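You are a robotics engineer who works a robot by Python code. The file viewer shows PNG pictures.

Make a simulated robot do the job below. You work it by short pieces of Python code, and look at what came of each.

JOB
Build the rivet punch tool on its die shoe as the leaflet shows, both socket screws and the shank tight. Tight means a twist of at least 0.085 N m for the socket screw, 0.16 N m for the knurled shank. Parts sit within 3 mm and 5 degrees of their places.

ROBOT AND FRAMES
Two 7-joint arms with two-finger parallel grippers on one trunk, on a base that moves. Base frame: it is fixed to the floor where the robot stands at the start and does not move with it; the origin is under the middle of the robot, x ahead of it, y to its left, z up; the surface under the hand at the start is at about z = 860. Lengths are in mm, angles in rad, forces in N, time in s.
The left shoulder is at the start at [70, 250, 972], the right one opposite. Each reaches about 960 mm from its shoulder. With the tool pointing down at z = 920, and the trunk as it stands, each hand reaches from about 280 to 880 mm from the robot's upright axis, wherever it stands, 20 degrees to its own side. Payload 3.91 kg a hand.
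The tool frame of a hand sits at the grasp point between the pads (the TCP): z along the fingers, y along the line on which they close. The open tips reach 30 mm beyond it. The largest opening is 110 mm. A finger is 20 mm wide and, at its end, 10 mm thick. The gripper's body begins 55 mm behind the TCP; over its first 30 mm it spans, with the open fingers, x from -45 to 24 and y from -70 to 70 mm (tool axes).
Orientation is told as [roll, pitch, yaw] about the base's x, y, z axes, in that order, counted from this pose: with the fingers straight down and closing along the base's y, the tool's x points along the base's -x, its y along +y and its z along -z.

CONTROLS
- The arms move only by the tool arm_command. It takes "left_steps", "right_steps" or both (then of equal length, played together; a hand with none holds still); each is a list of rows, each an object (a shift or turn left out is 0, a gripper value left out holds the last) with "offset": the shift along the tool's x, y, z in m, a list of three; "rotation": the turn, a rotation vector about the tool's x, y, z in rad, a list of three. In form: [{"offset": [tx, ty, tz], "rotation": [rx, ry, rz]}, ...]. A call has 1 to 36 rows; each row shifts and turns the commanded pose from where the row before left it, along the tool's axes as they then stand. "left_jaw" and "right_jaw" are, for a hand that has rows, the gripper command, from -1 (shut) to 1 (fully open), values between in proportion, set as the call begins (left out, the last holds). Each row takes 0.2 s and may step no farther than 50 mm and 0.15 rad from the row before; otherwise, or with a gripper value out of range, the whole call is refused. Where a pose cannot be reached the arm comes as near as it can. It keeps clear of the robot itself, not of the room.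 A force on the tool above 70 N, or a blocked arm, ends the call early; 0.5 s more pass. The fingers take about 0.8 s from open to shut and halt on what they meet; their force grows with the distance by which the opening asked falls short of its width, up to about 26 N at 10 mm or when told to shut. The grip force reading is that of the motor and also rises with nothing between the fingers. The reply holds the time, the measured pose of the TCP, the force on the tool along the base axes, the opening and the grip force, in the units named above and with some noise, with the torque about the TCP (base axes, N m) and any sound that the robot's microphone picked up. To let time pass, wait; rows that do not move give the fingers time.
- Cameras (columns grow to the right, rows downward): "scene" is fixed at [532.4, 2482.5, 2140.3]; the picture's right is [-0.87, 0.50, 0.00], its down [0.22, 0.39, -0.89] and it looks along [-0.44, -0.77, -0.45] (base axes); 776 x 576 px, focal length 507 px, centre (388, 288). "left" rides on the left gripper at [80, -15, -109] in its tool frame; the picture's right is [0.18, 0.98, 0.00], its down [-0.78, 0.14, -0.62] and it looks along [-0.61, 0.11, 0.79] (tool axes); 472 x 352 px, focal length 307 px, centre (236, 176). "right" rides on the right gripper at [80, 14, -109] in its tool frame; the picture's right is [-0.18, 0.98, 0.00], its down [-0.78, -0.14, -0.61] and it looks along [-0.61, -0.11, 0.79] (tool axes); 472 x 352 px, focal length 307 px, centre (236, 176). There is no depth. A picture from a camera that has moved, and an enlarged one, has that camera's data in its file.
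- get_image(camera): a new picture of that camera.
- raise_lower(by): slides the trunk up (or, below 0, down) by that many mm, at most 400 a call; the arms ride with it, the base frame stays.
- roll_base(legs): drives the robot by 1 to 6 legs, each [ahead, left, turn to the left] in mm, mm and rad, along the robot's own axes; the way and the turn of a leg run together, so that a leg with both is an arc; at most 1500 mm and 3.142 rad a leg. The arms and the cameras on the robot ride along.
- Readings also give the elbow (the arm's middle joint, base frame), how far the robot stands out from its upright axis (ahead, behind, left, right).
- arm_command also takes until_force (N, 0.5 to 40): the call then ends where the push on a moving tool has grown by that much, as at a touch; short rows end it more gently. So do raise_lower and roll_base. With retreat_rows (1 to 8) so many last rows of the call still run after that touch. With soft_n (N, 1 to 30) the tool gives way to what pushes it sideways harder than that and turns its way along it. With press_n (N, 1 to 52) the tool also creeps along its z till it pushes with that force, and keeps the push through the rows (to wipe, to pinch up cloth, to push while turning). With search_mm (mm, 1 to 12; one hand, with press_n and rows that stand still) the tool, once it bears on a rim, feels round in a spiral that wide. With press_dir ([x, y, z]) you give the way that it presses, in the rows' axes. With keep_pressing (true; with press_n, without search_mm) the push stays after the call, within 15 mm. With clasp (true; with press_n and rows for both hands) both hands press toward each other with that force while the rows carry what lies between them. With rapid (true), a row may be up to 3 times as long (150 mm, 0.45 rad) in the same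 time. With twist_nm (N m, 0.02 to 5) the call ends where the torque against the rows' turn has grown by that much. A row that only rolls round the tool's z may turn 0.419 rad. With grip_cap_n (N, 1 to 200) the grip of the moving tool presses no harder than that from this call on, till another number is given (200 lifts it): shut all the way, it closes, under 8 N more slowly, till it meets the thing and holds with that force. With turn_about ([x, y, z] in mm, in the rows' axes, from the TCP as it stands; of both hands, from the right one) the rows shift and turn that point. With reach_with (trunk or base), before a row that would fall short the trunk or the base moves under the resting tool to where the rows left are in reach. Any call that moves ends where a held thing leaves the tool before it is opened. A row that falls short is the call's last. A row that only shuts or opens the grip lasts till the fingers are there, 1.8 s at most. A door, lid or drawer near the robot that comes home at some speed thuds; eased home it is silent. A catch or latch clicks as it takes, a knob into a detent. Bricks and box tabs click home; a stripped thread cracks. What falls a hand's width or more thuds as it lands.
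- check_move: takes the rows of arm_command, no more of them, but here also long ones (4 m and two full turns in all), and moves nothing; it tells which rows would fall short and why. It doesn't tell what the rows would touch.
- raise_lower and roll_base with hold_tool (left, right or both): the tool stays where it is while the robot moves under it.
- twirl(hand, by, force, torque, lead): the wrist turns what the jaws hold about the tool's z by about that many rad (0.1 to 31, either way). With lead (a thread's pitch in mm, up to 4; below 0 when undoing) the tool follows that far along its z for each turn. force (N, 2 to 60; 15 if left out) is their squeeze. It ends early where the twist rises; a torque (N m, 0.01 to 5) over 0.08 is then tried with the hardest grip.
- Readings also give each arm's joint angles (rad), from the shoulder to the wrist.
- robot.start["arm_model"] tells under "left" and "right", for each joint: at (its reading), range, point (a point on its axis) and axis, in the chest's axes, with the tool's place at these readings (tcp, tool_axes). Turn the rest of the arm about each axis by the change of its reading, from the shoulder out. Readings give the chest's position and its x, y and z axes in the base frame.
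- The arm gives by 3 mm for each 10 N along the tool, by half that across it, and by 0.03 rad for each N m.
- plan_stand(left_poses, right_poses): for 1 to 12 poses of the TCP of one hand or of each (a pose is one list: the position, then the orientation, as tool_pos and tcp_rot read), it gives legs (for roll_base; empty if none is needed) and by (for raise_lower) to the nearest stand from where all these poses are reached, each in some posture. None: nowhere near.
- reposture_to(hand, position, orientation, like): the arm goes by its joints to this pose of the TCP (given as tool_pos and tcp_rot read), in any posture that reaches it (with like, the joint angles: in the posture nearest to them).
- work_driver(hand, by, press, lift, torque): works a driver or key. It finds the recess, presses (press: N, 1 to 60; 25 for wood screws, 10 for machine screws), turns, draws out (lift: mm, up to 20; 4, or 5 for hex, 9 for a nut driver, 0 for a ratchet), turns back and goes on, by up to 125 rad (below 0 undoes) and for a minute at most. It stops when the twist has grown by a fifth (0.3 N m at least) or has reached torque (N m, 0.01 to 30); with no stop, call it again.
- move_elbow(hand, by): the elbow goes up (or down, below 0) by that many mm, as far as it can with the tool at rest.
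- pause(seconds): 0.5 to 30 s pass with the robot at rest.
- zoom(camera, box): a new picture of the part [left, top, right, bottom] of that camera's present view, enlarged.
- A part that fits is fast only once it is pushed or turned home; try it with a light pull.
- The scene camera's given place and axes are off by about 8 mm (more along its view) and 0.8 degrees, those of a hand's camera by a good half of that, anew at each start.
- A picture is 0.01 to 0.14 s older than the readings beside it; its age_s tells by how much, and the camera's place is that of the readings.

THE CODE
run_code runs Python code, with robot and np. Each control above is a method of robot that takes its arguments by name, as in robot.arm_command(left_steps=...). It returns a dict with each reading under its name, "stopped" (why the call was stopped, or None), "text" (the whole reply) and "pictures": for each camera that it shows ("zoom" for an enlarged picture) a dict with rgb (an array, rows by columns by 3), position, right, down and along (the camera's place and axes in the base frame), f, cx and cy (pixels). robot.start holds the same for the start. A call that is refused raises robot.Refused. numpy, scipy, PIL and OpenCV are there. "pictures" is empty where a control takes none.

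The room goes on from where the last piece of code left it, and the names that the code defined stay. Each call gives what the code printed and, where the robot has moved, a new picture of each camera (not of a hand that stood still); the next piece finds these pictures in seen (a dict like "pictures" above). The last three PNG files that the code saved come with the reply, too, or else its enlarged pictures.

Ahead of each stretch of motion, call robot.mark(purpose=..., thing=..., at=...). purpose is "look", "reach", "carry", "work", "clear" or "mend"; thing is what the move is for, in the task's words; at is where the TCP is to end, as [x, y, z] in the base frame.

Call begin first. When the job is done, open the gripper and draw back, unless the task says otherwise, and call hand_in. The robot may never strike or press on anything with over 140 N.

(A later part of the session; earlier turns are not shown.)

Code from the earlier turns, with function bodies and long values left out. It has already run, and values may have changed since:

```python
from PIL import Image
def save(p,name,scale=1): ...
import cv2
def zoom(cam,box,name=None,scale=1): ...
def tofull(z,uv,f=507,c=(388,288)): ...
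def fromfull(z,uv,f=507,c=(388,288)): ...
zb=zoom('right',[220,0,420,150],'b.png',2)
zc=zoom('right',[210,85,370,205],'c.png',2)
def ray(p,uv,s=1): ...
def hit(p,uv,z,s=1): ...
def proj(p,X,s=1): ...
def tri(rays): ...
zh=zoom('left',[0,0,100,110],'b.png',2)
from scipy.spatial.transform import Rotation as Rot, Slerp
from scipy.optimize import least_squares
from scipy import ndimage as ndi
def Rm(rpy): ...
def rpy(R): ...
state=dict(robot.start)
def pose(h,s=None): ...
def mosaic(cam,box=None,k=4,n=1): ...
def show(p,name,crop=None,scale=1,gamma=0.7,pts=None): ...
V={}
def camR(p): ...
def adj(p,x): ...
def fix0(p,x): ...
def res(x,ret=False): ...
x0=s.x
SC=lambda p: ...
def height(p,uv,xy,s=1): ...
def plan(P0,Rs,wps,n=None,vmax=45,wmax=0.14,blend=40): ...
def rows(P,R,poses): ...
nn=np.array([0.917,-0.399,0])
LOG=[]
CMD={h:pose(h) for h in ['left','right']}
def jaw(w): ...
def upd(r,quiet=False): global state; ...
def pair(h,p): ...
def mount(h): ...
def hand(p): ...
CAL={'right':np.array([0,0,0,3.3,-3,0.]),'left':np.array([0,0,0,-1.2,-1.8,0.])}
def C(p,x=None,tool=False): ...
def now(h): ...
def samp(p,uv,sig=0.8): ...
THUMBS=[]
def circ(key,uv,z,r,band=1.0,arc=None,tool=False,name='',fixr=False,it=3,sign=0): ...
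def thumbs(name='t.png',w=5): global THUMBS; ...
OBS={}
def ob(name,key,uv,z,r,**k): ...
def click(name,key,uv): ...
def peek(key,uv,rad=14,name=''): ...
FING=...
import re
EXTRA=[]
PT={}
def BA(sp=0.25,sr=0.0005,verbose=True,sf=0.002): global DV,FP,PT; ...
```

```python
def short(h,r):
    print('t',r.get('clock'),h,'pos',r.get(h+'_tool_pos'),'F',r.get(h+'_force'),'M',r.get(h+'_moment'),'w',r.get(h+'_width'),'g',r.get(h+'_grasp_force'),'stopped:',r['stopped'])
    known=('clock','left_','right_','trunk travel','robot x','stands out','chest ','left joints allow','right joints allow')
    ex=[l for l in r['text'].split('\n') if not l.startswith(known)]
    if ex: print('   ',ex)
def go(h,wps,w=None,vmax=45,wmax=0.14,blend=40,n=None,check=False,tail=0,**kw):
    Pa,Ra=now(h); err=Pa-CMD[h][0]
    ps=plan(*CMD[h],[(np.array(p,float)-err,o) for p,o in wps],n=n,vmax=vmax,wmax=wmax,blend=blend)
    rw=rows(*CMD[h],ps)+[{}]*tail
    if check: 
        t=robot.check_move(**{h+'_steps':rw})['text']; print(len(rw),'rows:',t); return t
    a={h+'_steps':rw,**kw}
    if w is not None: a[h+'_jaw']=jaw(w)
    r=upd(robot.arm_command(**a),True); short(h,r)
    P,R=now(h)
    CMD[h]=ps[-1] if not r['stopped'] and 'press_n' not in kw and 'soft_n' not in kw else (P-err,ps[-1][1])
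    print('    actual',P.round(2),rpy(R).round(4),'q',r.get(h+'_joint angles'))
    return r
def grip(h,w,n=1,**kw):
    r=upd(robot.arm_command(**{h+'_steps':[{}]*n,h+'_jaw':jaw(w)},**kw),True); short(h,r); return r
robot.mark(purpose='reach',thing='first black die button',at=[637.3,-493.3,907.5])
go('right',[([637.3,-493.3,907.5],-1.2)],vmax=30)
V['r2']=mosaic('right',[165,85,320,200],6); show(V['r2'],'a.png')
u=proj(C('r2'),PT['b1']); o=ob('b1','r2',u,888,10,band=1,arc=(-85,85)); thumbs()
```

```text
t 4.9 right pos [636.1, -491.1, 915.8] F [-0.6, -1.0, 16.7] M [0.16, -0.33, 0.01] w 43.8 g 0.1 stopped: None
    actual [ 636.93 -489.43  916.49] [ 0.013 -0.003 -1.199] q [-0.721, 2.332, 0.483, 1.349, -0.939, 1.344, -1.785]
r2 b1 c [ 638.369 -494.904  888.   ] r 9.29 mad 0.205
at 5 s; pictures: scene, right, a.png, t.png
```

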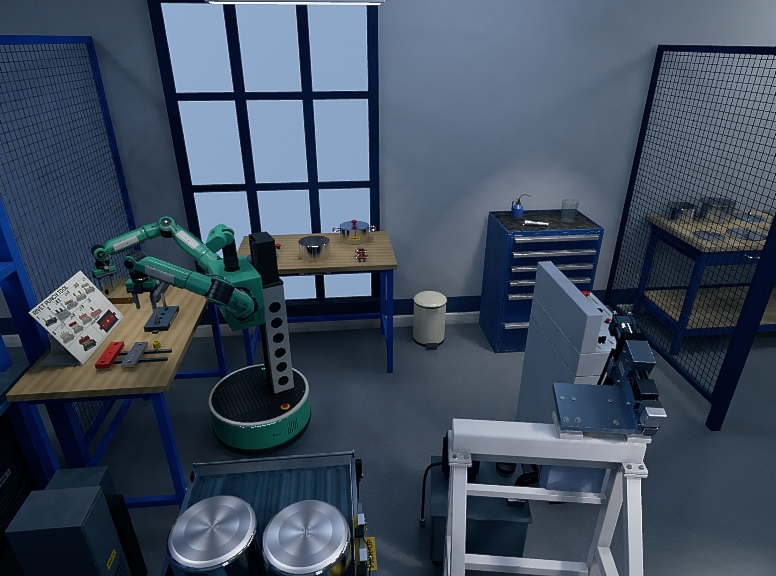

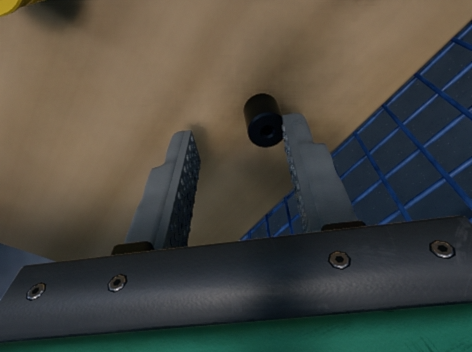

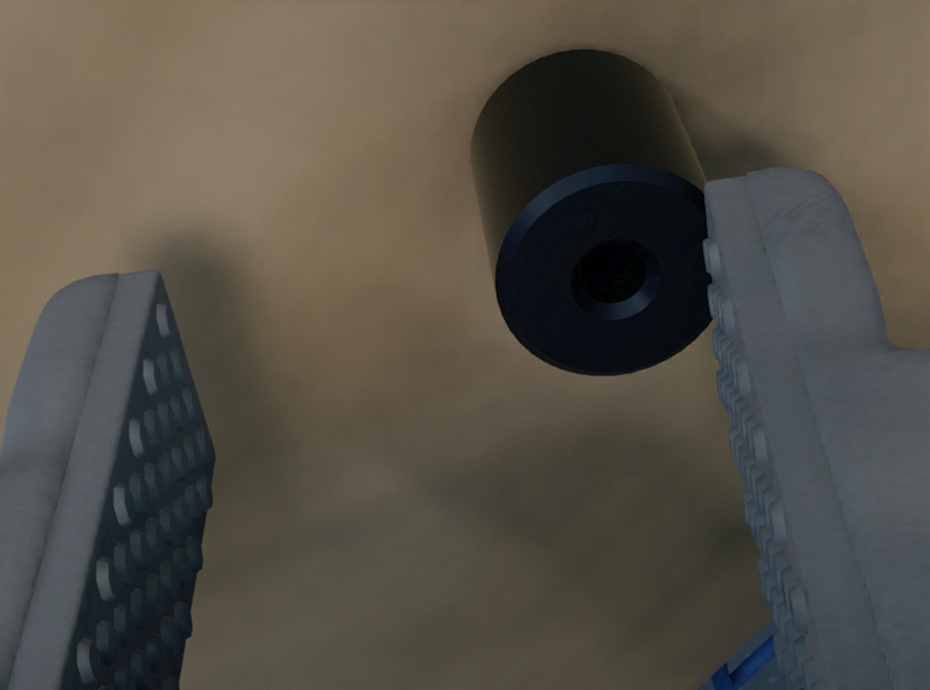

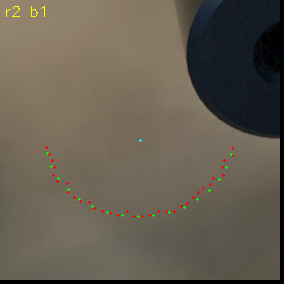

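```python
del OBS['b1']['r2']
print(LOG[-1]['text'])
V['r2f']=mosaic('right',[0,0,472,260],3)
show(V['r1'],'a.png'); show(V['r2f'],'b.png',pts=[proj(C('r2f'),np.array([hit(C('r0'),(450,526),863)*(1-t)+t*hit(C('r0'),(1180,660),863) for t in np.linspace(0,1,100)]))])
print(hit(C('r1b'),(440,780),863)@nn,hit(C('r1b'),(930,230),863)@nn,hit(C('r2'),(660,690),863)@nn,hit(C('r0'),(450,526),863)@nn)
print(hit(C('r2'),(610,274),888))
a=zoom('scene',[80,240,200,330]); show(a,'c.png',scale=1.5);
```

```text
clock: 4.9
left_tool_pos: [484.9, 302.6, 1130.5]
left_tcp_rot: [-0.001, -0.002, 1.161]
left_force: [0.4, -0.5, 0.0]
left_moment: [-0.02, 0.03, 0.01]
left_width: 55.9
left_grasp_force: 0.1
left_joint angles: [2.637, 0.831, -2.087, 1.682, -0.874, 1.829, -1.227]
left_elbow: [216.4, 532.4, 1213.8]
right_tool_pos: [636.1, -491.1, 915.8]
right_tcp_rot: [0.011, -0.005, -1.2]
right_force: [-0.6, -1.0, 16.7]
right_moment: [0.16, -0.33, 0.01]
right_width: 43.8
right_grasp_force: 0.1
right_joint angles: [-0.721, 2.332, 0.483, 1.349, -0.939, 1.344, -1.785]
right_elbow: [270.0, -534.4, 1175.0]
right joints allow a turn about the tool's z of: [4.887, -1.222]
trunk travel left (down, up): [-407.0, 533.0]
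robot x, y, heading: [-3.2, -1.7, -0.001]
stands out: [697.0, 290.0, 620.0, 614.0]
chest position: [2.7, 0.5, 971.0]
chest axes: [[1.0, 0.0, -0.0018], [0.0, 1.0, -0.0007], [0.0018, 0.0007, 1.0]]
841.2925900668695 841.6634095917163 838.6866543842439 840.5392054121913
[ 650.078 -482.213  888.   ]
at 5 s; pictures: a.png, b.png, c.png
```

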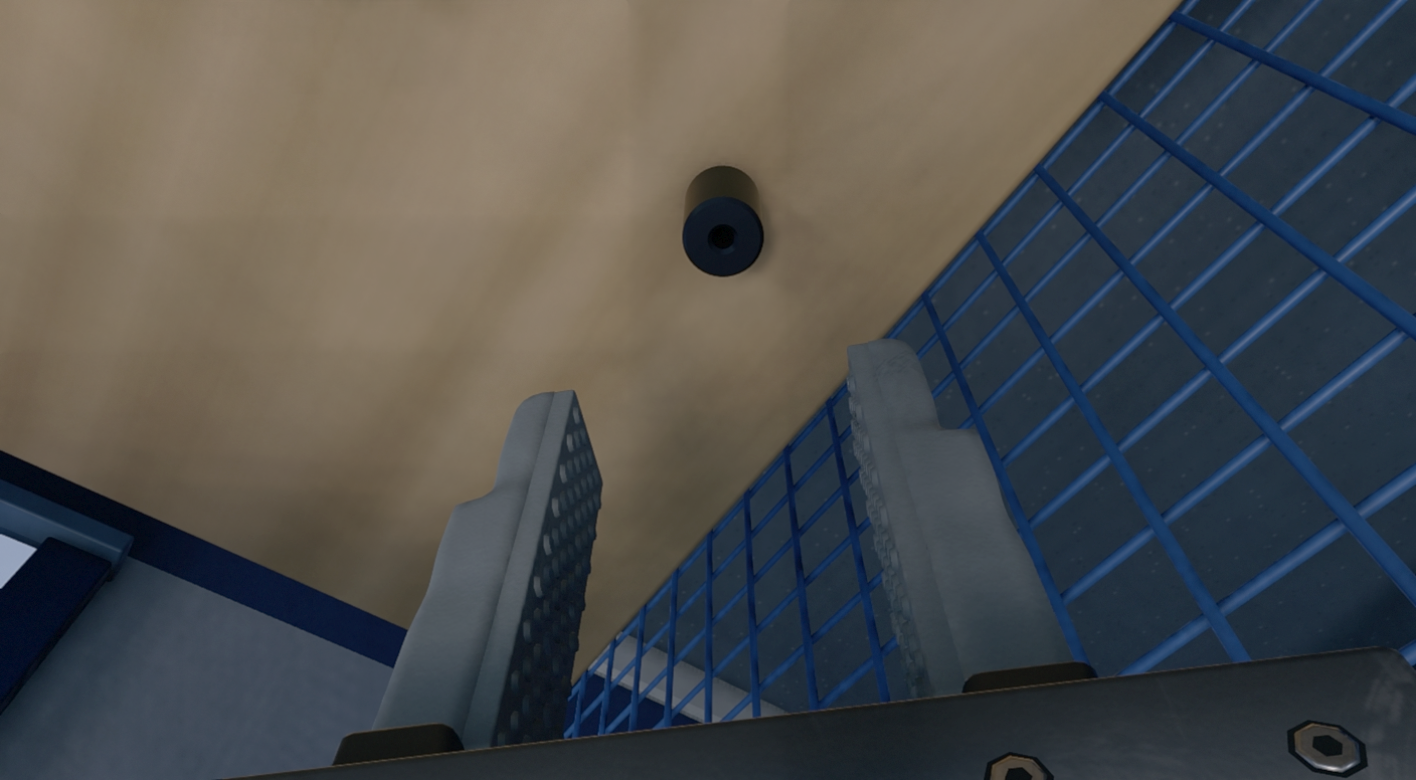

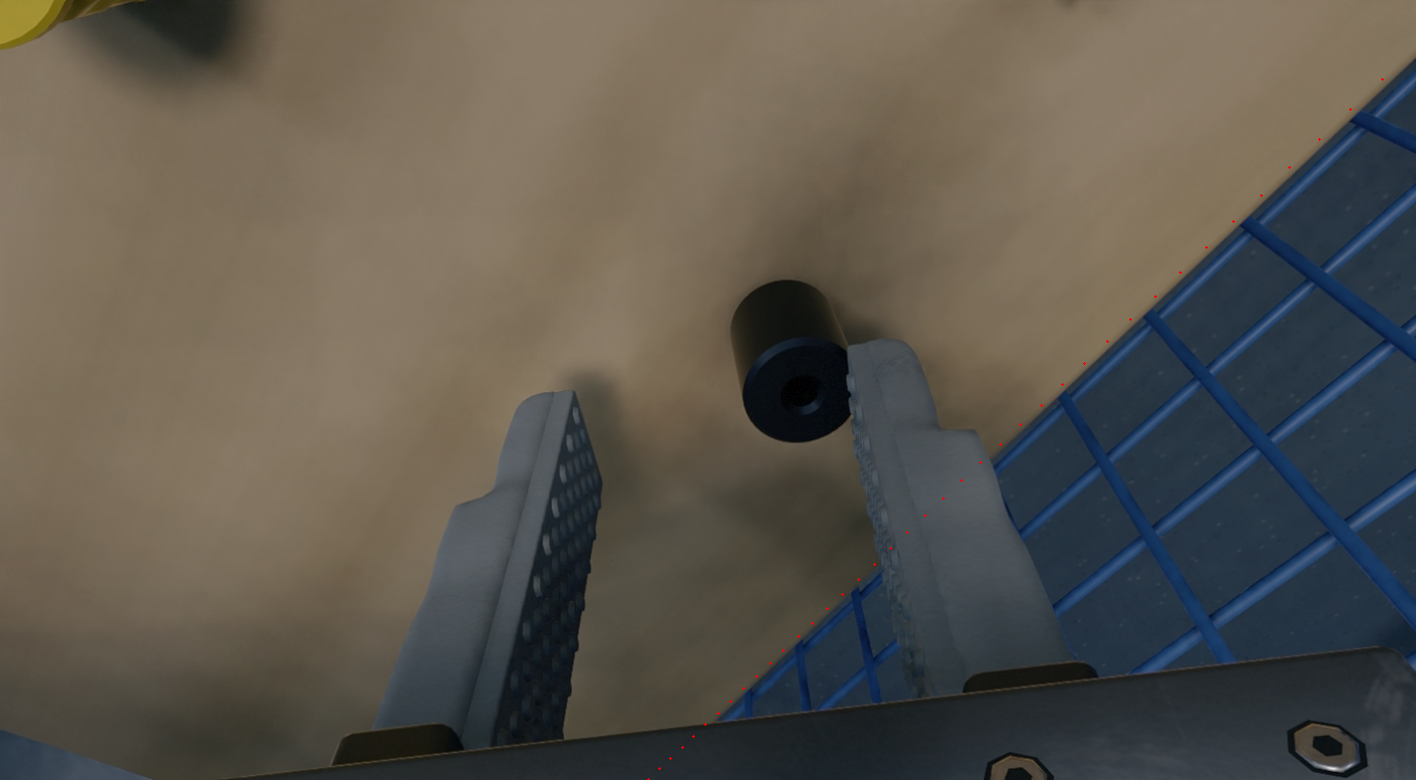

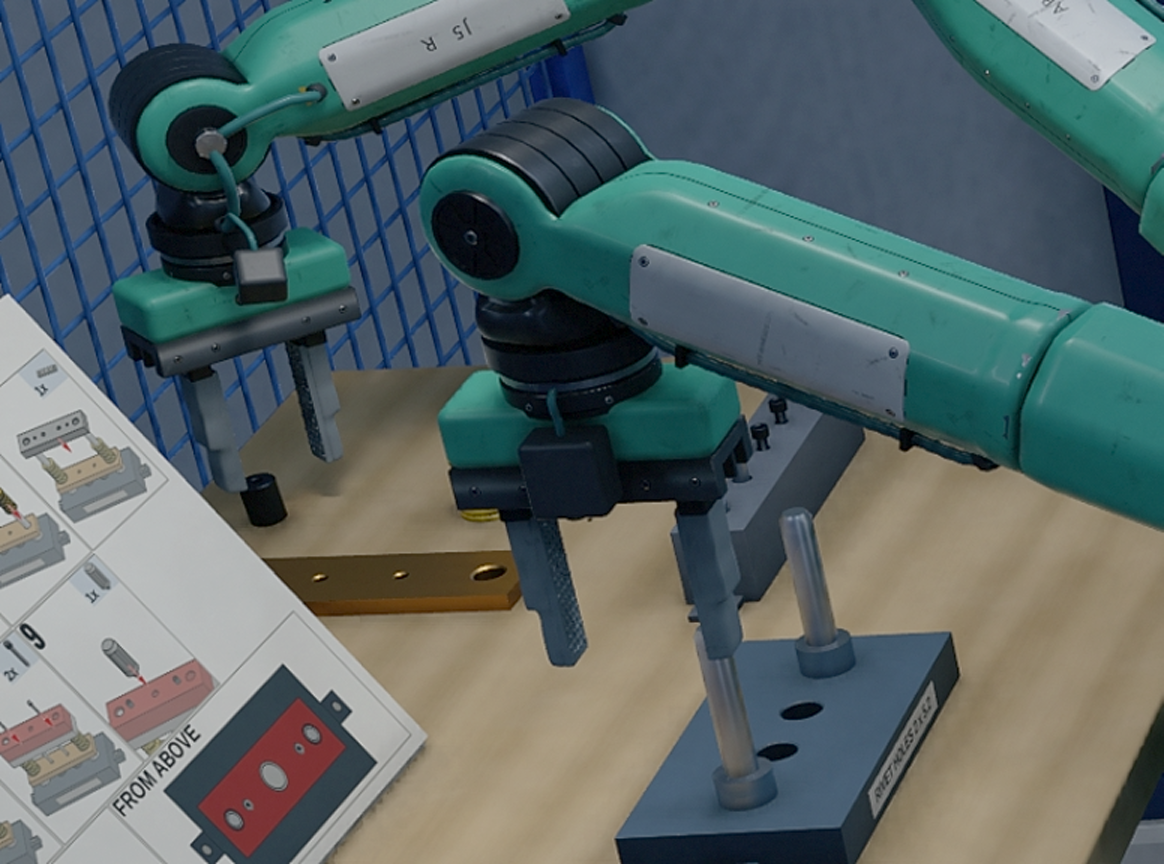

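```python
ERR={'right':hand(V['r1'])[0]-np.array([636,-495,1000.]),'left':hand(V['l1'])[0]-CMD['left'][0]}
def go(h,wps,w=None,vmax=45,wmax=0.14,blend=40,n=None,check=False,tail=0,free=None,**kw):
    if free is None: free=np.linalg.norm(np.array(state[h+'_force'])-F0[h])<2.5
    if free: ERR[h]=now(h)[0]-CMD[h][0]
    err=ERR[h]
    ps=plan(*CMD[h],[(np.array(p,float)-err,o) for p,o in wps],n=n,vmax=vmax,wmax=wmax,blend=blend)
    rw=rows(*CMD[h],ps)+[{}]*tail
    if check: 
        t=robot.check_move(**{h+'_steps':rw})['text']; print(len(rw),'rows:',t); return t
    a={h+'_steps':rw,**kw}
    if w is not None: a[h+'_jaw']=jaw(w)
    r=upd(robot.arm_command(**a),True); short(h,r)
    P,R=now(h)
    CMD[h]=ps[-1] if not r['stopped'] and 'press_n' not in kw and 'soft_n' not in kw else (P-err,ps[-1][1])
    print('    actual',P.round(2),rpy(R).round(4),'q',r.get(h+'_joint angles'))
    return r
F0={'left':np.zeros(3),'right':np.zeros(3)}
robot.mark(purpose='mend',thing='first black die button',at=[650,-482.2,925])
go('right',[([637.3,-492,925],-1.2),([650,-482.2,925],-1.2)],vmax=12,blend=4,free=False)
V['r3']=mosaic('right',[165,85,320,200],6); show(V['r3'],'a.png')
o=ob('b1b','r3',(650,-482.2,0),888,10,band=3,arc=(-85,85),it=5); thumbs()
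```

```text
t 6.4 right pos [648.4, -483.0, 926.3] F [-0.1, -0.3, -0.3] M [-0.01, 0.0, -0.03] w 43.8 g 0.0 stopped: None
    actual [ 647.1  -483.3   926.16] [-0.003  0.001 -1.198] q [-0.74, 2.372, 0.501, 1.3, -0.911, 1.379, -1.794]
r3 b1b c [ 647.104 -484.763  888.   ] r 9.88 mad 0.000
at 6 s; pictures: scene, right, a.png, t.png
```

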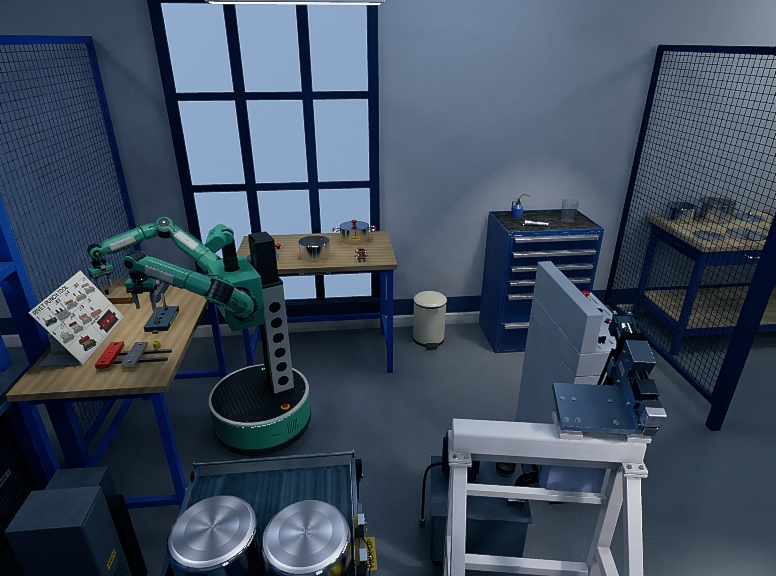

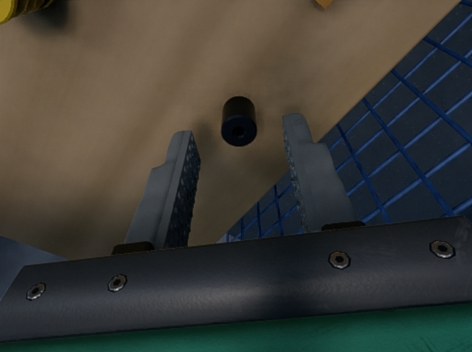

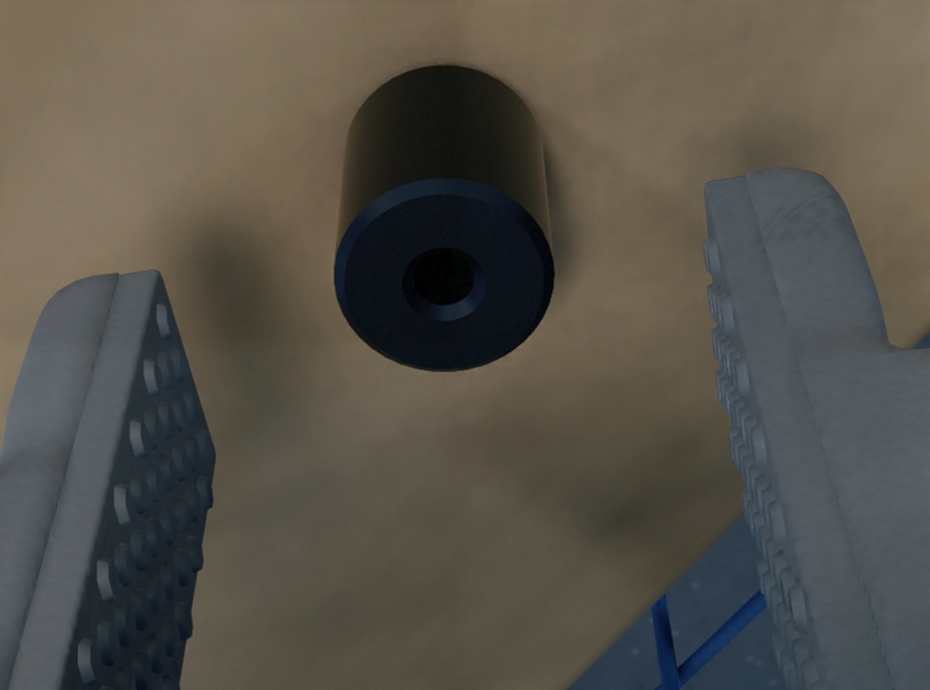

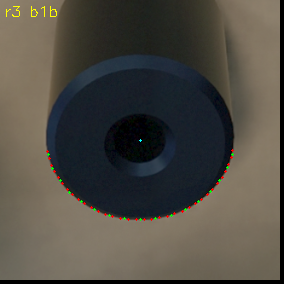

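```python
o=ob('b1b','r3',(647.5,-485.8,0),886,10,band=1,arc=(-85,85)); b=o['c']
robot.mark(purpose='reach',thing='first black die button',at=[b[0],b[1],907])
r=go('right',[([b[0],b[1],907],-1.2)],vmax=12,until_force=5)
V['r4']=mosaic('right',[165,85,320,200],6); show(V['r4'],'a.png')
o=ob('b1b','r4',b,886,10,band=1.5,arc=(-85,85),it=4)
P,R=now('right'); d=R.T@(o['c']-P); print('in tool',d)
if not r['stopped'] and np.hypot(d[0],d[1])<2 and abs(o['r']-10)<.4:
    grip('right',0)
    V['r5']=mosaic('right',[165,85,320,200],6); show(V['r5'],'b.png')
    o=circ('r5',d,d[2],10,band=1.5,arc=(-60,60),tool=True); print(hand(V['r5'])[0])
thumbs()
```

```text
r3 b1b c [ 647.326 -485.908  886.   ] r 10.00 mad 0.004
t 7.5 right pos [648.9, -485.2, 906.6] F [0.2, 0.0, -0.3] M [0.0, 0.01, -0.01] w 43.8 g 0.1 stopped: None
    actual [ 648.15 -485.02  907.48] [-0.002  0.001 -1.198] q [-0.761, 2.363, 0.494, 1.314, -0.92, 1.344, -1.791]
r4 b1b c [ 648.305 -485.259  886.   ] r 9.98 mad 0.001
in tool [-0.293  0.107 21.484]
t 8.1 right pos [648.7, -485.3, 906.8] F [0.3, 0.3, 1.4] M [-0.03, 0.02, -0.01] w 19.4 g 25.3 stopped: None
r5  c [-0.413 -0.147 21.484] r 10.07 mad 0.013
[ 647.944 -485.181  907.641]
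at 8 s; pictures: scene, right, a.png, b.png, t.png
```

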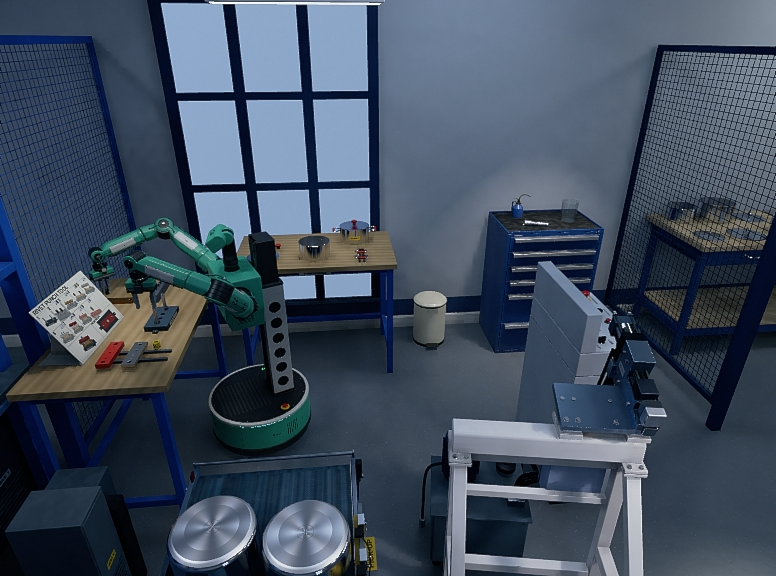

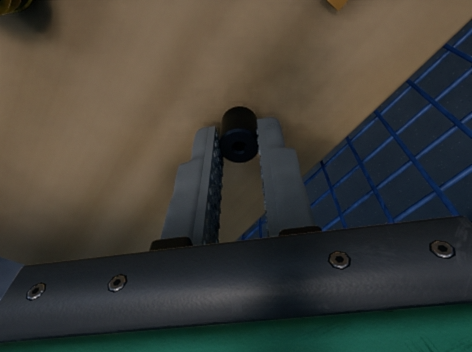

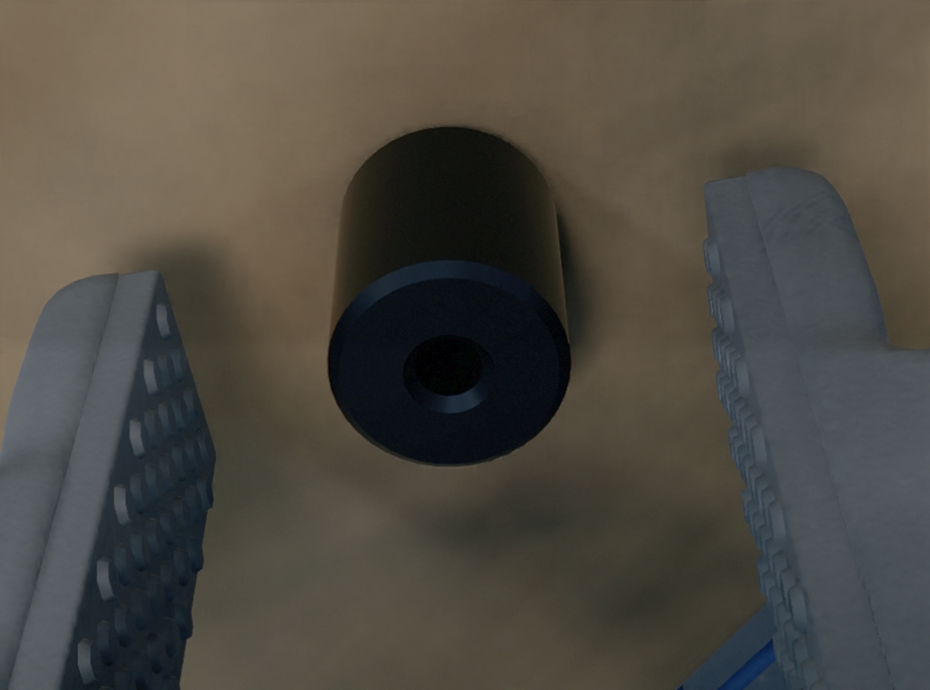

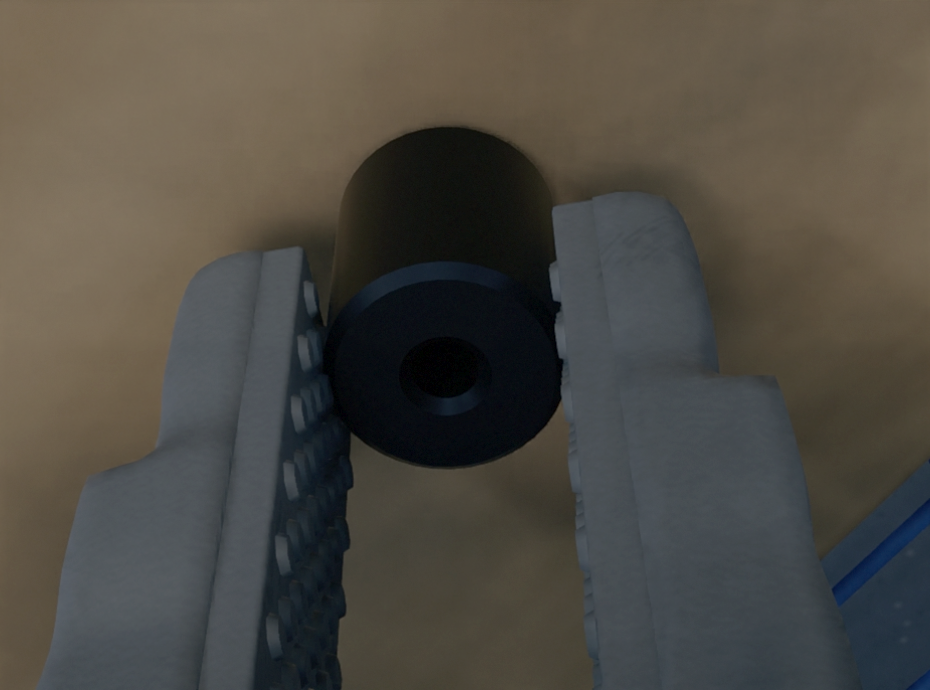

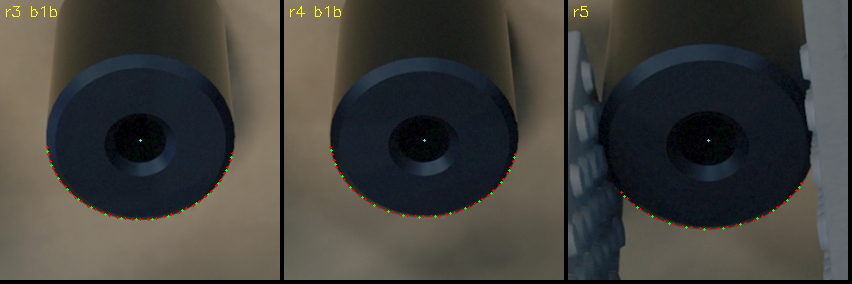

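```python
robot.mark(purpose='carry',thing='first black die button',at=[430,1,920])
wp=[([645,-478,1000],-1.25),([470,-60,1065],-2.15),([430,1,1045],-2.28)]
t=go('right',wp,check=True,blend=70)
if 'every row' in t:
    go('right',wp,blend=70)
    V['r6']=mosaic('right',[0,0,472,240],4); show(V['r6'],'a.png',scale=0.75)
```

```text
16 rows: right hand would fall short: row 12, 13, 14, 15, 16 (row 12: joint 2 at its end (1 is at the shoulder); short by 11.0 mm and 0.017 rad; another posture of the arm reaches the last pose; with reach_with the robot looks for a place from which the rows are in reach)
at 8 s; pictures: scene
```

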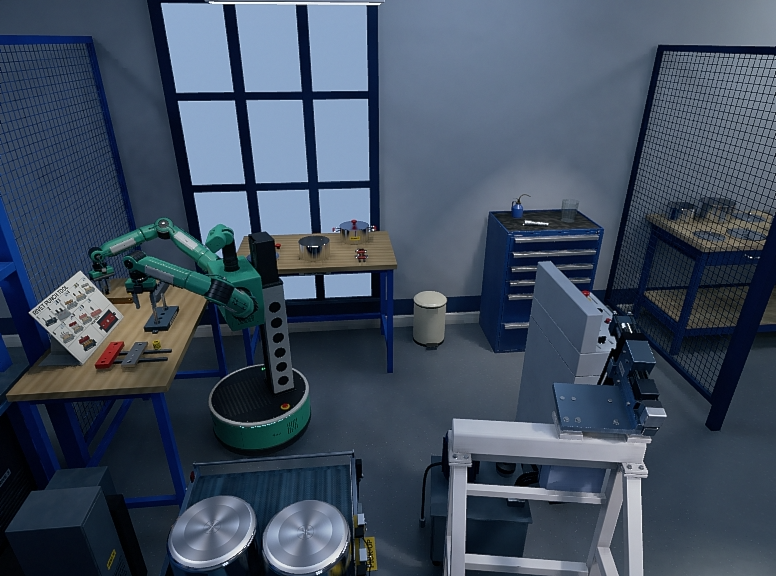

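```python
AM=robot.start['arm_model']
def fk(h,q,all=False):
    m=AM[h]; R=np.eye(3); t=np.zeros(3); pts=[]; ax=[]
    for i in range(7):
        p=np.array(m['point'][i]); a=np.array(m['axis'][i]); a=a/np.linalg.norm(a)
        pts.append(R@p+t); ax.append(R@a)
        Ri=cv2.Rodrigues(a*(q[i]-m['at'][i]))[0]
        t=R@(p-Ri@p)+t; R=R@Ri
    P=R@np.array(m['tcp'])+t; T=R@np.array(m['tool_axes']).T
    return (P,T,np.array(pts),np.array(ax)) if all else (P,T)
CH=np.array([3,0,971.])
print(fk('right',state['right_joint angles'])[0]+CH)
def ik(h,P,R,q,it=60):
    q=np.array(q,float); lim=np.array(AM[h]['range'])
    for i in range(it):
        p,T,pts,ax=fk(h,q,True); e=np.r_[(P-p)/300,cv2.Rodrigues(R@T.T)[0].ravel()]
        if np.abs(e).max()<1e-3: return q
        J=np.vstack([np.cross(ax,p-pts).T/300,ax.T])
        dq=J.T@np.linalg.solve(J@J.T+1e-3*np.eye(6),e); q=np.clip(q+dq*min(1,.5/np.abs(dq).max()),lim[:,0],lim[:,1])
    return None
rng=np.random.default_rng(0)
def best(h,P,yaw,base=(0,0,0),dz=0,branch=0,N=40):
    lim=np.array(AM[h]['range']); Rb=Rot.from_euler('z',base[2]).as_matrix()
    Pc=Rb.T@(np.array(P,float)-[base[0],base[1],dz])-CH; Rc=Rb.T@Rm([0,0,yaw]); out=[]
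    for i in range(N):
        q=rng.uniform(lim[:,0],lim[:,1]); q[5]=1.6; q[4]=rng.uniform(-1.5,1.5)
        q[:2]=[rng.uniform(1.5,2.9),rng.uniform(0,1.3)] if branch==0 else [rng.uniform(-1,1),2.2]
        q=ik(h,Pc,Rc,q)
        if q is not None and (q[1]>1.57)==bool(branch) and q[5]>0:
            el=fk(h,q,True)[2][3]
            if el[2]+971+dz>1050: out.append((np.minimum(q-lim[:,0],lim[:,1]-q).min(),q,Rb@(el+CH)+[base[0],base[1],dz]))
    if not out: return None
    b=max(out,key=lambda o:o[0]); return round(b[0],2),b[1].round(2),b[2].round()
T={'lift1':([645,-478,1030],-1.2),'hole':([430,1,920],-2.28),'hover':([430,1,1050],-2.28),'b2':([228,-480,907],-2.28),'drv':([195,-385,1020],-2),'drvup':([195,-385,1130],-2),'brass':([607,-356,895],-3.57),'rack':([375,-372,940],-2),'screw':([440,20,1170],-2)}
for base,dz in [((0,0,0),0),((0,0,0),200),((-100,0,0),150)]:
    print(base,dz)
    for k,(P,y) in T.items(): print('  ',k,best('right',P,y,base,dz))
print('turned')
for k,(P,y) in T.items(): print('  ',k,best('right',P,y,(0,0,.5),100,1))
```

```text
[ 646.261 -483.758  911.144]
(0, 0, 0) 0
   lift1 (np.float64(0.3), array([ 2.33, -0.08,  2.23,  1.16,  0.66,  1.48, -2.7 ]), array([ 369., -232., 1238.]))
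   hole (np.float64(0.54), array([ 2.16,  0.33, -1.8 ,  1.97, -1.06,  1.35,  0.65]), array([ 393., -361., 1182.]))
   hover (np.float64(0.51), array([ 2.46,  0.31, -1.86,  1.79, -0.74,  1.45,  0.44]), array([ 318., -351., 1269.]))
   b2 (np.float64(0.08), array([ 2.66, -0.2 ,  1.87,  2.43,  0.7 ,  0.88, -2.58]), array([ 259., -185., 1320.]))
   drv (np.float64(0.07), array([ 1.79, -0.29,  0.73,  2.45,  0.69,  1.91,  2.72]), array([ 445., -148., 1073.]))
   drvup (np.float64(0.04), array([ 2.06, -0.37,  0.74,  2.18,  0.53,  1.96,  2.89]), array([ 398., -118., 1162.]))
   brass (np.float64(0.46), array([ 2.15,  0.91, -2.11,  1.63, -1.23,  1.49,  1.04]), array([ 294., -553., 1107.]))
   rack (np.float64(0.12), array([ 2.84,  1.32, -2.44,  2.26, -1.14,  1.7 , -0.3 ]), array([ 118., -633., 1073.]))
   screw (np.float64(0.31), array([ 2.65,  0.18, -1.96,  1.47, -0.52,  1.63, -0.05]), array([ 262., -302., 1319.]))
(0, 0, 0) 200
   lift1 (np.float64(0.48), array([ 1.87,  1.02, -1.9 ,  1.38, -1.4 ,  1.53, -1.61]), array([ 289., -579., 1232.]))
   hole (np.float64(0.49), array([ 1.71,  0.31, -1.89,  2.03, -1.56,  1.26,  0.83]), array([ 454., -351., 1222.]))
   hover (np.float64(0.49), array([ 1.82,  0.35, -1.64,  2.02, -1.35,  1.49,  0.79]), array([ 441., -368., 1267.]))
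   b2 (np.float64(0.04), array([ 2.83,  0.65,  2.29,  2.48, -1.77,  0.15, -0.1 ]), array([ 176., -502., 1463.]))
   drv None
   drvup None
   brass (np.float64(0.69), array([ 1.61,  0.96, -1.86,  1.64, -1.56,  1.32,  1.11]), array([ 315., -565., 1177.]))
   rack (np.float64(0.15), array([ 2.19,  1.44, -2.38,  2.36, -1.65,  1.39, -0.25]), array([ 132., -643., 1199.]))
   screw (np.float64(0.66), array([ 2.3 ,  0.27, -1.85,  1.86, -0.9 ,  1.35,  0.27]), array([ 365., -336., 1429.]))
(-100, 0, 0) 150
   lift1 (np.float64(0.43), array([ 1.94,  0.68, -2.13,  0.84, -1.14,  1.53, -1.87]), array([ 275., -487., 1228.]))
   hole (np.float64(0.69), array([ 1.8 ,  0.3 , -1.88,  1.76, -1.39,  1.3 ,  0.54]), array([ 349., -348., 1206.]))
   hover (np.float64(0.62), array([ 2.12,  0.27, -1.94,  1.71, -1.05,  1.32,  0.41]), array([ 306., -339., 1321.]))
   b2 (np.float64(0.2), array([ 2.42,  0.06,  2.33,  2.31,  1.11,  0.52, -2.6 ]), array([ 243., -287., 1413.]))
   drv None
   drvup (np.float64(0.0), array([ 2.97,  1.52, -2.26,  2.37, -0.99,  2.  , -0.19]), array([ -10., -647., 1157.]))
   brass (np.float64(0.62), array([ 1.68,  0.75, -1.87,  1.26, -1.42,  1.38,  0.91]), array([ 275., -507., 1151.]))
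   rack (np.float64(0.43), array([ 1.97,  1.25, -2.02,  2.09, -1.49,  1.46, -0.34]), array([ 105., -623., 1171.]))
   screw (np.float64(0.53), array([ 2.38,  0.16, -2.04,  1.5 , -0.74,  1.41, -0.07]), array([ 251., -296., 1404.]))
turned
   lift1 (np.float64(0.49), array([ 0.55,  2.08, -0.68,  1.59, -1.14,  1.5 , -1.74]), array([ 279., -536., 1237.]))
   hole (np.float64(0.1), array([-0.82,  2.31,  0.86,  2.41, -1.3 ,  1.15,  0.99]), array([ 505., -331., 1255.]))
   hover (np.float64(0.22), array([-0.84,  2.21,  1.3 ,  2.3 , -1.03,  1.54,  0.94]), array([ 498., -363., 1239.]))
   b2 (np.float64(0.06), array([-0.86,  2.47, -1.89,  2.45,  1.33,  1.06,  2.78]), array([ 504., -307., 1273.]))
   drv None
   drvup None
   brass (np.float64(0.54), array([ 0.63,  1.93, -0.85,  1.97, -1.37,  1.29,  1.05]), array([ 306., -548., 1183.]))
   rack None
   screw (np.float64(0.25), array([-0.69,  2.32,  1.37,  2.04, -0.83,  1.72,  0.57]), array([ 476., -342., 1291.]))
at 8 s; pictures: none, as the robot has not moved
```

```python
from scipy.interpolate import interp1d
def unit(v): v=np.array(v,float); return v/np.linalg.norm(v)
def wrap(a,c=0): return (a-c+np.pi)%(2*np.pi)-np.pi+c
KM={}
for h in AM:
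    m=AM[h]; q4=np.linspace(0.12,2.7,80); S=np.array(m['point'][1]); ws=[]
    for a in q4:
        q=np.array(m['at']); q[3]=a; ws.append(np.linalg.norm(fk(h,q,True)[2][5]-S))
    ax=[unit(a) for a in m['axis']]
    def orth(a,b,c): return np.array([unit(a-b*(a@b)),b,unit(c-b*(c@b))])
    KM[h]=dict(S=S,f=interp1d(ws,q4,bounds_error=False),A=orth(*ax[:3]),B=orth(*ax[4:]),ax=ax,wt=np.array(m['tool_axes'])@(np.array(m['point'][5])-m['tcp']),T=Rot.from_matrix(np.array(m['tool_axes']).T),lim=np.array(m['range']))
import warnings; warnings.filterwarnings('ignore')
PH=np.linspace(-np.pi,np.pi,90,endpoint=False)
def sols(h,P,yaw,base=(0,0,0),dz=0,branch=0):
    k=KM[h]; m=AM[h]; Rb=Rot.from_euler('z',base[2]).as_matrix()
    Pc=Rb.T@(np.array(P,float)-[base[0],base[1],dz])-CH; Rc=Rb.T@Rm([0,0,yaw]); W=Pc+Rc@k['wt']-k['S']
    q4=float(k['f'](np.linalg.norm(W)))
    if np.isnan(q4): return None
    R4=Rot.from_rotvec(k['ax'][3]*(q4-m['at'][3])); E=np.array(m['point'][3]); w0=R4.apply(np.array(m['point'][5])-E)+E-k['S']
    c=np.cross(unit(w0),unit(W)); Ra=Rot.from_rotvec(unit(c)*np.arctan2(np.linalg.norm(c),unit(w0)@unit(W)))
    Rs=Rot.from_rotvec(PH[:,None]*unit(W))*Ra
    a=Rs.as_davenport(k['A'],'intrinsic')+m['at'][:3]; a[:,1]=wrap(a[:,1],np.pi/2)
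    fl=(a[:,1]>np.pi/2)!=bool(branch); a[fl]=a[fl]*[1,-1,1]+np.pi; a[:,0]=wrap(a[:,0],.9); a[:,2]=wrap(a[:,2])
    b=((Rs*R4).inv()*Rot.from_matrix(Rc)*k['T'].inv()).as_davenport(k['B'],'intrinsic')+m['at'][4:]; b=wrap(b)
    fl=b[:,1]<0; b[fl]=b[fl]*[1,-1,1]+[np.pi,0,np.pi]; b=wrap(b)
    Q=np.c_[a,np.full(len(a),q4),b]; El=Rs.apply(E-k['S'])
    side=np.cross(W,El)[:,2]*(1 if h=='left' else -1)
    mg=np.minimum(Q-k['lim'][:,0],k['lim'][:,1]-Q).min(1); mg[(El[:,2]+971+dz<1070)|(side<0)]=-9
    i=mg.argmax(); return round(mg[i],2),Q[i].round(2),(Rb@(El[i]+k['S']+CH)+[base[0],base[1],dz]).round()
print(sols('right',[648,-485,907],-1.2,branch=1), sols('right',[430,1,920],-2.28))
TR={'lift1':([645,-478,1000],-1.2),'hole':([430,1,920],-2.28),'b2':([228,-480,907],-2.28),'drv':([195,-385,1000],-2),'drvup':([195,-385,1120],-2),'brass':([607,-356,895],-3.57),'rack':([357,-413,960],-2),'screw':([442,24,1170],-2)}
TL={'sp':([479,245,915],1.16),'red':([670,234,910],1.16),'shoe':([422,-22,1050],1.16),'shoe2':([422,-22,970],1.16)}
for br in [0,1]:
    out=[]
    for x in range(-200,61,40):
      for y in range(0,321,40):
        for th in [-.6,-.4,-.2,0,.2,.4]:
          for dz in [0,100,200]:
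            mm=9
            for h,TT in [('right',TR),('left',TL)]:
                for P,yw in TT.values():
                    s=sols(h,P,yw,(x,y,th),dz,br if h=='right' else 0); mm=min(mm,-9 if s is None else s[0])
                    if mm<-0.05: break
                if mm<-0.05: break
            out.append((float(mm),x,y,th,dz))
    out.sort(reverse=True); print(br,out[:14]); print('  dz0',[o for o in out if o[4]==0][:6])
```

```text
(np.float64(0.28), array([-0.87,  2.27,  0.72,  1.3 , -1.08,  1.44, -1.73]), array([ 284., -545., 1135.])) (np.float64(0.54), array([ 2.32,  0.28, -1.97,  1.97, -0.93,  1.2 ,  0.55]), array([ 360., -342., 1232.]))
0 [(0.16, 0, 120, -0.4, 200), (0.15, -80, 80, -0.2, 200), (0.13, -80, 40, -0.2, 100), (0.12, 0, 120, -0.4, 100), (0.12, 0, 80, -0.4, 100), (0.11, -40, 40, -0.4, 200), (0.11, -160, 0, 0, 200), (0.09, 0, 80, -0.4, 200), (0.09, -80, 0, -0.2, 100), (0.08, 0, 40, -0.4, 100), (0.08, -80, 40, -0.2, 200), (0.06, 40, 200, -0.4, 200), (0.06, -40, 80, -0.2, 200), (0.05, 40, 120, -0.4, 200)]
  dz0 [(-0.05, -40, 0, -0.2, 0), (-0.06, 40, 80, -0.4, 0), (-0.06, 0, 200, 0, 0), (-0.06, -40, 80, 0, 0), (-0.07, -40, 120, 0, 0), (-0.07, -120, 40, 0.2, 0)]
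1 [(0.18, 0, 200, 0, 100), (0.14, -80, 120, 0.2, 100), (0.13, 40, 200, 0, 100), (0.12, 40, 200, 0, 200), (0.11, 40, 160, 0, 100), (0.11, 0, 200, 0, 200), (0.11, -80, 120, 0.2, 200), (0.09, 0, 200, 0, 0), (0.09, 0, 160, 0, 100), (0.09, -40, 120, 0.2, 100), (0.08, 40, 240, 0, 100), (0.08, 0, 240, 0, 100), (0.08, -80, 80, 0.2, 100), (0.07, 40, 240, 0, 200)]
  dz0 [(0.09, 0, 200, 0, 0), (0.07, 40, 240, 0, 0), (0.07, -80, 120, 0.2, 0), (0.06, 40, 200, 0, 0), (0.04, 40, 160, 0, 0), (0.02, -40, 160, 0.2, 0)]
at 8 s; pictures: none, as the robot has not moved
```

```python
for b,dz in [((0,200,0),100),((15,195,0),120)]:
    print(b,dz)
    for h,TT in [('right',TR),('left',TL)]:
        for k,(P,yw) in TT.items(): print('  ',k,sols(h,P,yw,b,dz,1 if h=='right' else 0))
a=zoom('scene',[130,320,400,520]); an=np.linspace(0,6.28,100)
ring=lambda y,z:np.c_[290*np.cos(an),y+290*np.sin(an),z+0*an]
show(a,'a.png',scale=1.3,gamma=.55,pts=[proj(SC(a),ring(0,0)),proj(SC(a),ring(200,0))])
print(hit(SC(seen['scene']),(200,464),900),hit(SC(seen['scene']),(352,454),900),hit(SC(seen['scene']),(183,503),0))
```

```text
(0, 200, 0) 100
   lift1 (np.float64(0.23), array([-0.92,  2.34,  0.31,  0.78, -0.73,  1.43, -2.31]), array([ 307., -332., 1228.]))
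   hole (np.float64(0.21), array([-0.94,  2.33,  0.96,  2.26, -1.31,  1.22,  0.41]), array([ 309., -327., 1234.]))
   b2 (np.float64(0.41), array([ 1.5 ,  2.15, -1.48,  1.97, -1.52,  1.59, -1.04]), array([-132., -394., 1088.]))
   drv (np.float64(0.28), array([ 1.37,  2.28, -1.13,  2.22, -1.29,  1.72, -1.15]), array([-170., -363., 1131.]))
   drvup (np.float64(0.2), array([ 1.04,  2.37, -0.72,  2.06, -1.01,  1.78, -1.23]), array([-162., -337., 1224.]))
   brass (np.float64(0.32), array([-0.81,  2.24,  0.32,  1.38, -0.96,  1.13,  0.48]), array([ 267., -358., 1233.]))
   rack (np.float64(0.58), array([ 0.66,  1.99, -0.75,  1.94, -1.28,  1.42, -1.07]), array([ -10., -420., 1199.]))
   screw (np.float64(0.18), array([-0.9 ,  2.39,  1.56,  1.92, -0.95,  1.81,  0.09]), array([ 309., -308., 1262.]))
   sp (np.float64(0.54), array([ 1.79,  0.46, -1.72,  1.97, -1.41,  1.45, -0.49]), array([ 430.,  610., 1148.]))
   red (np.float64(0.63), array([ 1.84,  0.23, -1.93,  1.3 , -1.23,  1.37, -1.  ]), array([ 452.,  525., 1169.]))
   shoe (np.float64(0.19), array([ 2.02, -0.21, -1.58,  1.41, -1.12,  1.55, -0.37]), array([ 419.,  348., 1240.]))
   shoe2 (np.float64(0.19), array([ 1.83, -0.21, -1.58,  1.48, -1.31,  1.53, -0.3 ]), array([ 444.,  348., 1171.]))
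(15, 195, 0) 120
   lift1 (np.float64(0.28), array([-0.87,  2.29,  0.31,  0.91, -0.79,  1.37, -2.26]), array([ 302., -351., 1249.]))
   hole (np.float64(0.19), array([-0.91,  2.38,  0.87,  2.31, -1.34,  1.12,  0.46]), array([ 329., -319., 1267.]))
   b2 (np.float64(0.37), array([ 1.63,  2.19, -1.58,  2.  , -1.59,  1.62, -1.05]), array([-131., -390., 1078.]))
   drv (np.float64(0.24), array([ 1.5 ,  2.31, -1.23,  2.27, -1.35,  1.76, -1.15]), array([-168., -363., 1117.]))
   drvup (np.float64(0.2), array([ 1.17,  2.36, -0.79,  2.12, -1.06,  1.81, -1.2 ]), array([-160., -346., 1212.]))
   brass (np.float64(0.34), array([-0.8 ,  2.22,  0.29,  1.45, -0.99,  1.08,  0.51]), array([ 276., -368., 1251.]))
   rack (np.float64(0.53), array([ 0.65,  2.04, -0.82,  1.99, -1.27,  1.33, -1.08]), array([  -4., -417., 1233.]))
   screw (np.float64(0.19), array([-0.92,  2.37,  1.56,  1.99, -0.95,  1.77,  0.14]), array([ 324., -317., 1276.]))
   sp (np.float64(0.49), array([ 1.72,  0.48, -1.7 ,  2.03, -1.48,  1.46, -0.45]), array([ 447.,  612., 1143.]))
   red (np.float64(0.65), array([ 1.79,  0.27, -1.9 ,  1.37, -1.3 ,  1.36, -0.95]), array([ 468.,  536., 1172.]))
   shoe (np.float64(0.2), array([ 1.96, -0.2 , -1.55,  1.48, -1.18,  1.55, -0.3 ]), array([ 444.,  348., 1240.]))
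   shoe2 (np.float64(0.2), array([ 1.77, -0.2 , -1.57,  1.54, -1.38,  1.54, -0.24]), array([ 466.,  346., 1167.]))
[ 452.638 1110.745  900.   ] [   0.996 1311.568  900.   ] [527.491 351.96    0.   ]
at 8 s; pictures: a.png
```

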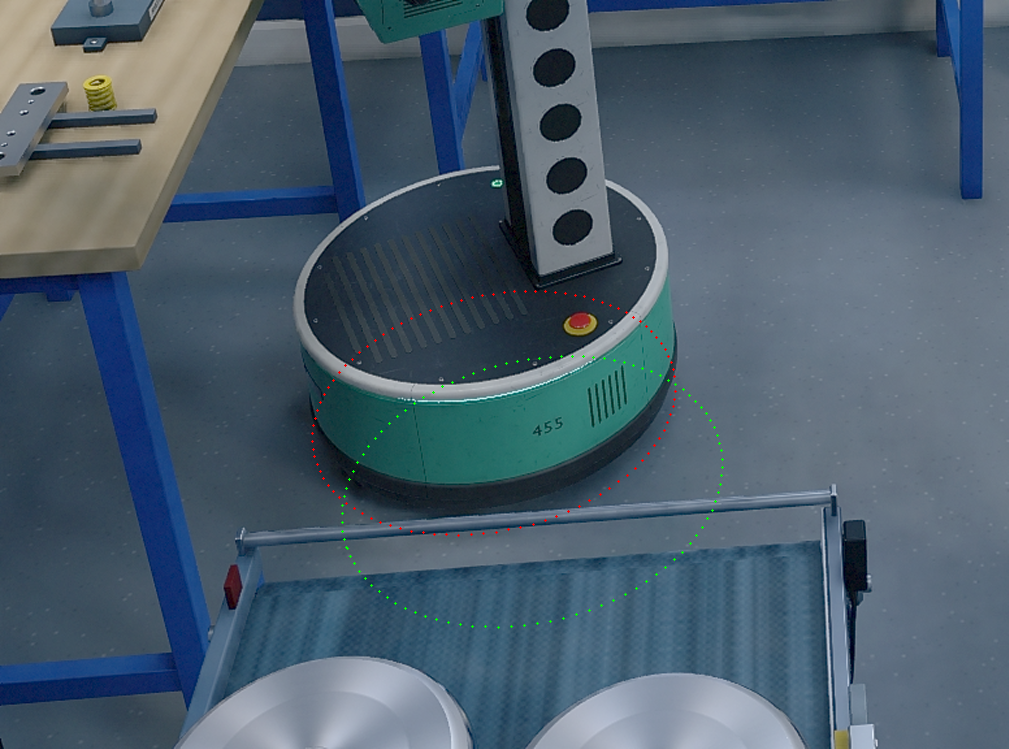

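```python
robot.mark(purpose='carry',thing='first black die button',at=[430,1,920])
r=upd(robot.raise_lower(by=100),True); short('right',r)
assert not r['stopped'] and r['right_width']>17
r=upd(robot.roll_base(legs=[[0,200,0]]))
for h in CMD:
    P,R=now(h); CMD[h]=(P,Rm([0,0,rpy(R)[2]])); ERR[h]=np.zeros(3); print(h,P,rpy(R))
wp=[([560,-170,1065],-1.7),([430,1,1050],-2.28)]
t=go('right',wp,check=True,blend=70)
V['r6']=mosaic('right',[0,0,472,240],4); show(V['r6'],'a.png',scale=0.75)
a=zoom('scene',[130,235,250,325]); show(a,'c.png',scale=1.5);
```

```text
t 9.9 right pos [649.4, -485.7, 1006.5] F [-0.7, 0.7, -1.2] M [0.02, 0.01, 0.0] w 18.8 g 25.8 stopped: None
clock: 11.9
left_tool_pos: [486.7, 503.2, 1229.6]
left_tcp_rot: [-0.003, 0.004, 1.159]
left_force: [0.2, -0.2, -0.6]
left_moment: [-0.01, 0.01, 0.02]
left_width: 55.9
left_grasp_force: 0.0
left_joint angles: [2.639, 0.838, -2.086, 1.684, -0.873, 1.827, -1.227]
left_elbow: [213.3, 733.4, 1312.7]
right_tool_pos: [649.7, -285.5, 1007.1]
right_tcp_rot: [-0.003, 0.001, -1.197]
right_force: [-0.2, 0.4, -0.3]
right_moment: [0.01, -0.02, -0.02]
right_width: 18.8
right_grasp_force: 26.2
right_joint angles: [-0.768, 2.356, 0.508, 1.314, -0.93, 1.349, -1.787]
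right_elbow: [282.5, -324.5, 1267.2]
trunk travel left (down, up): [-508.0, 432.0]
robot x, y, heading: [0.1, 200.0, -0.001]
stands out: [710.0, 290.0, 621.0, 607.0]
chest position: [2.7, 199.1, 1071.5]
chest axes: [[1.0, 0.0008, -0.0035], [-0.0008, 1.0, -0.0006], [0.0035, 0.0006, 1.0]]
left [ 487.652  502.754 1232.293] [-0.003  0.002  1.158]
right [ 649.206 -283.123 1008.207] [-0.004  0.002 -1.196]
11 rows: every row is in reach
at 12 s; pictures: scene, right, left, a.png, c.png
```

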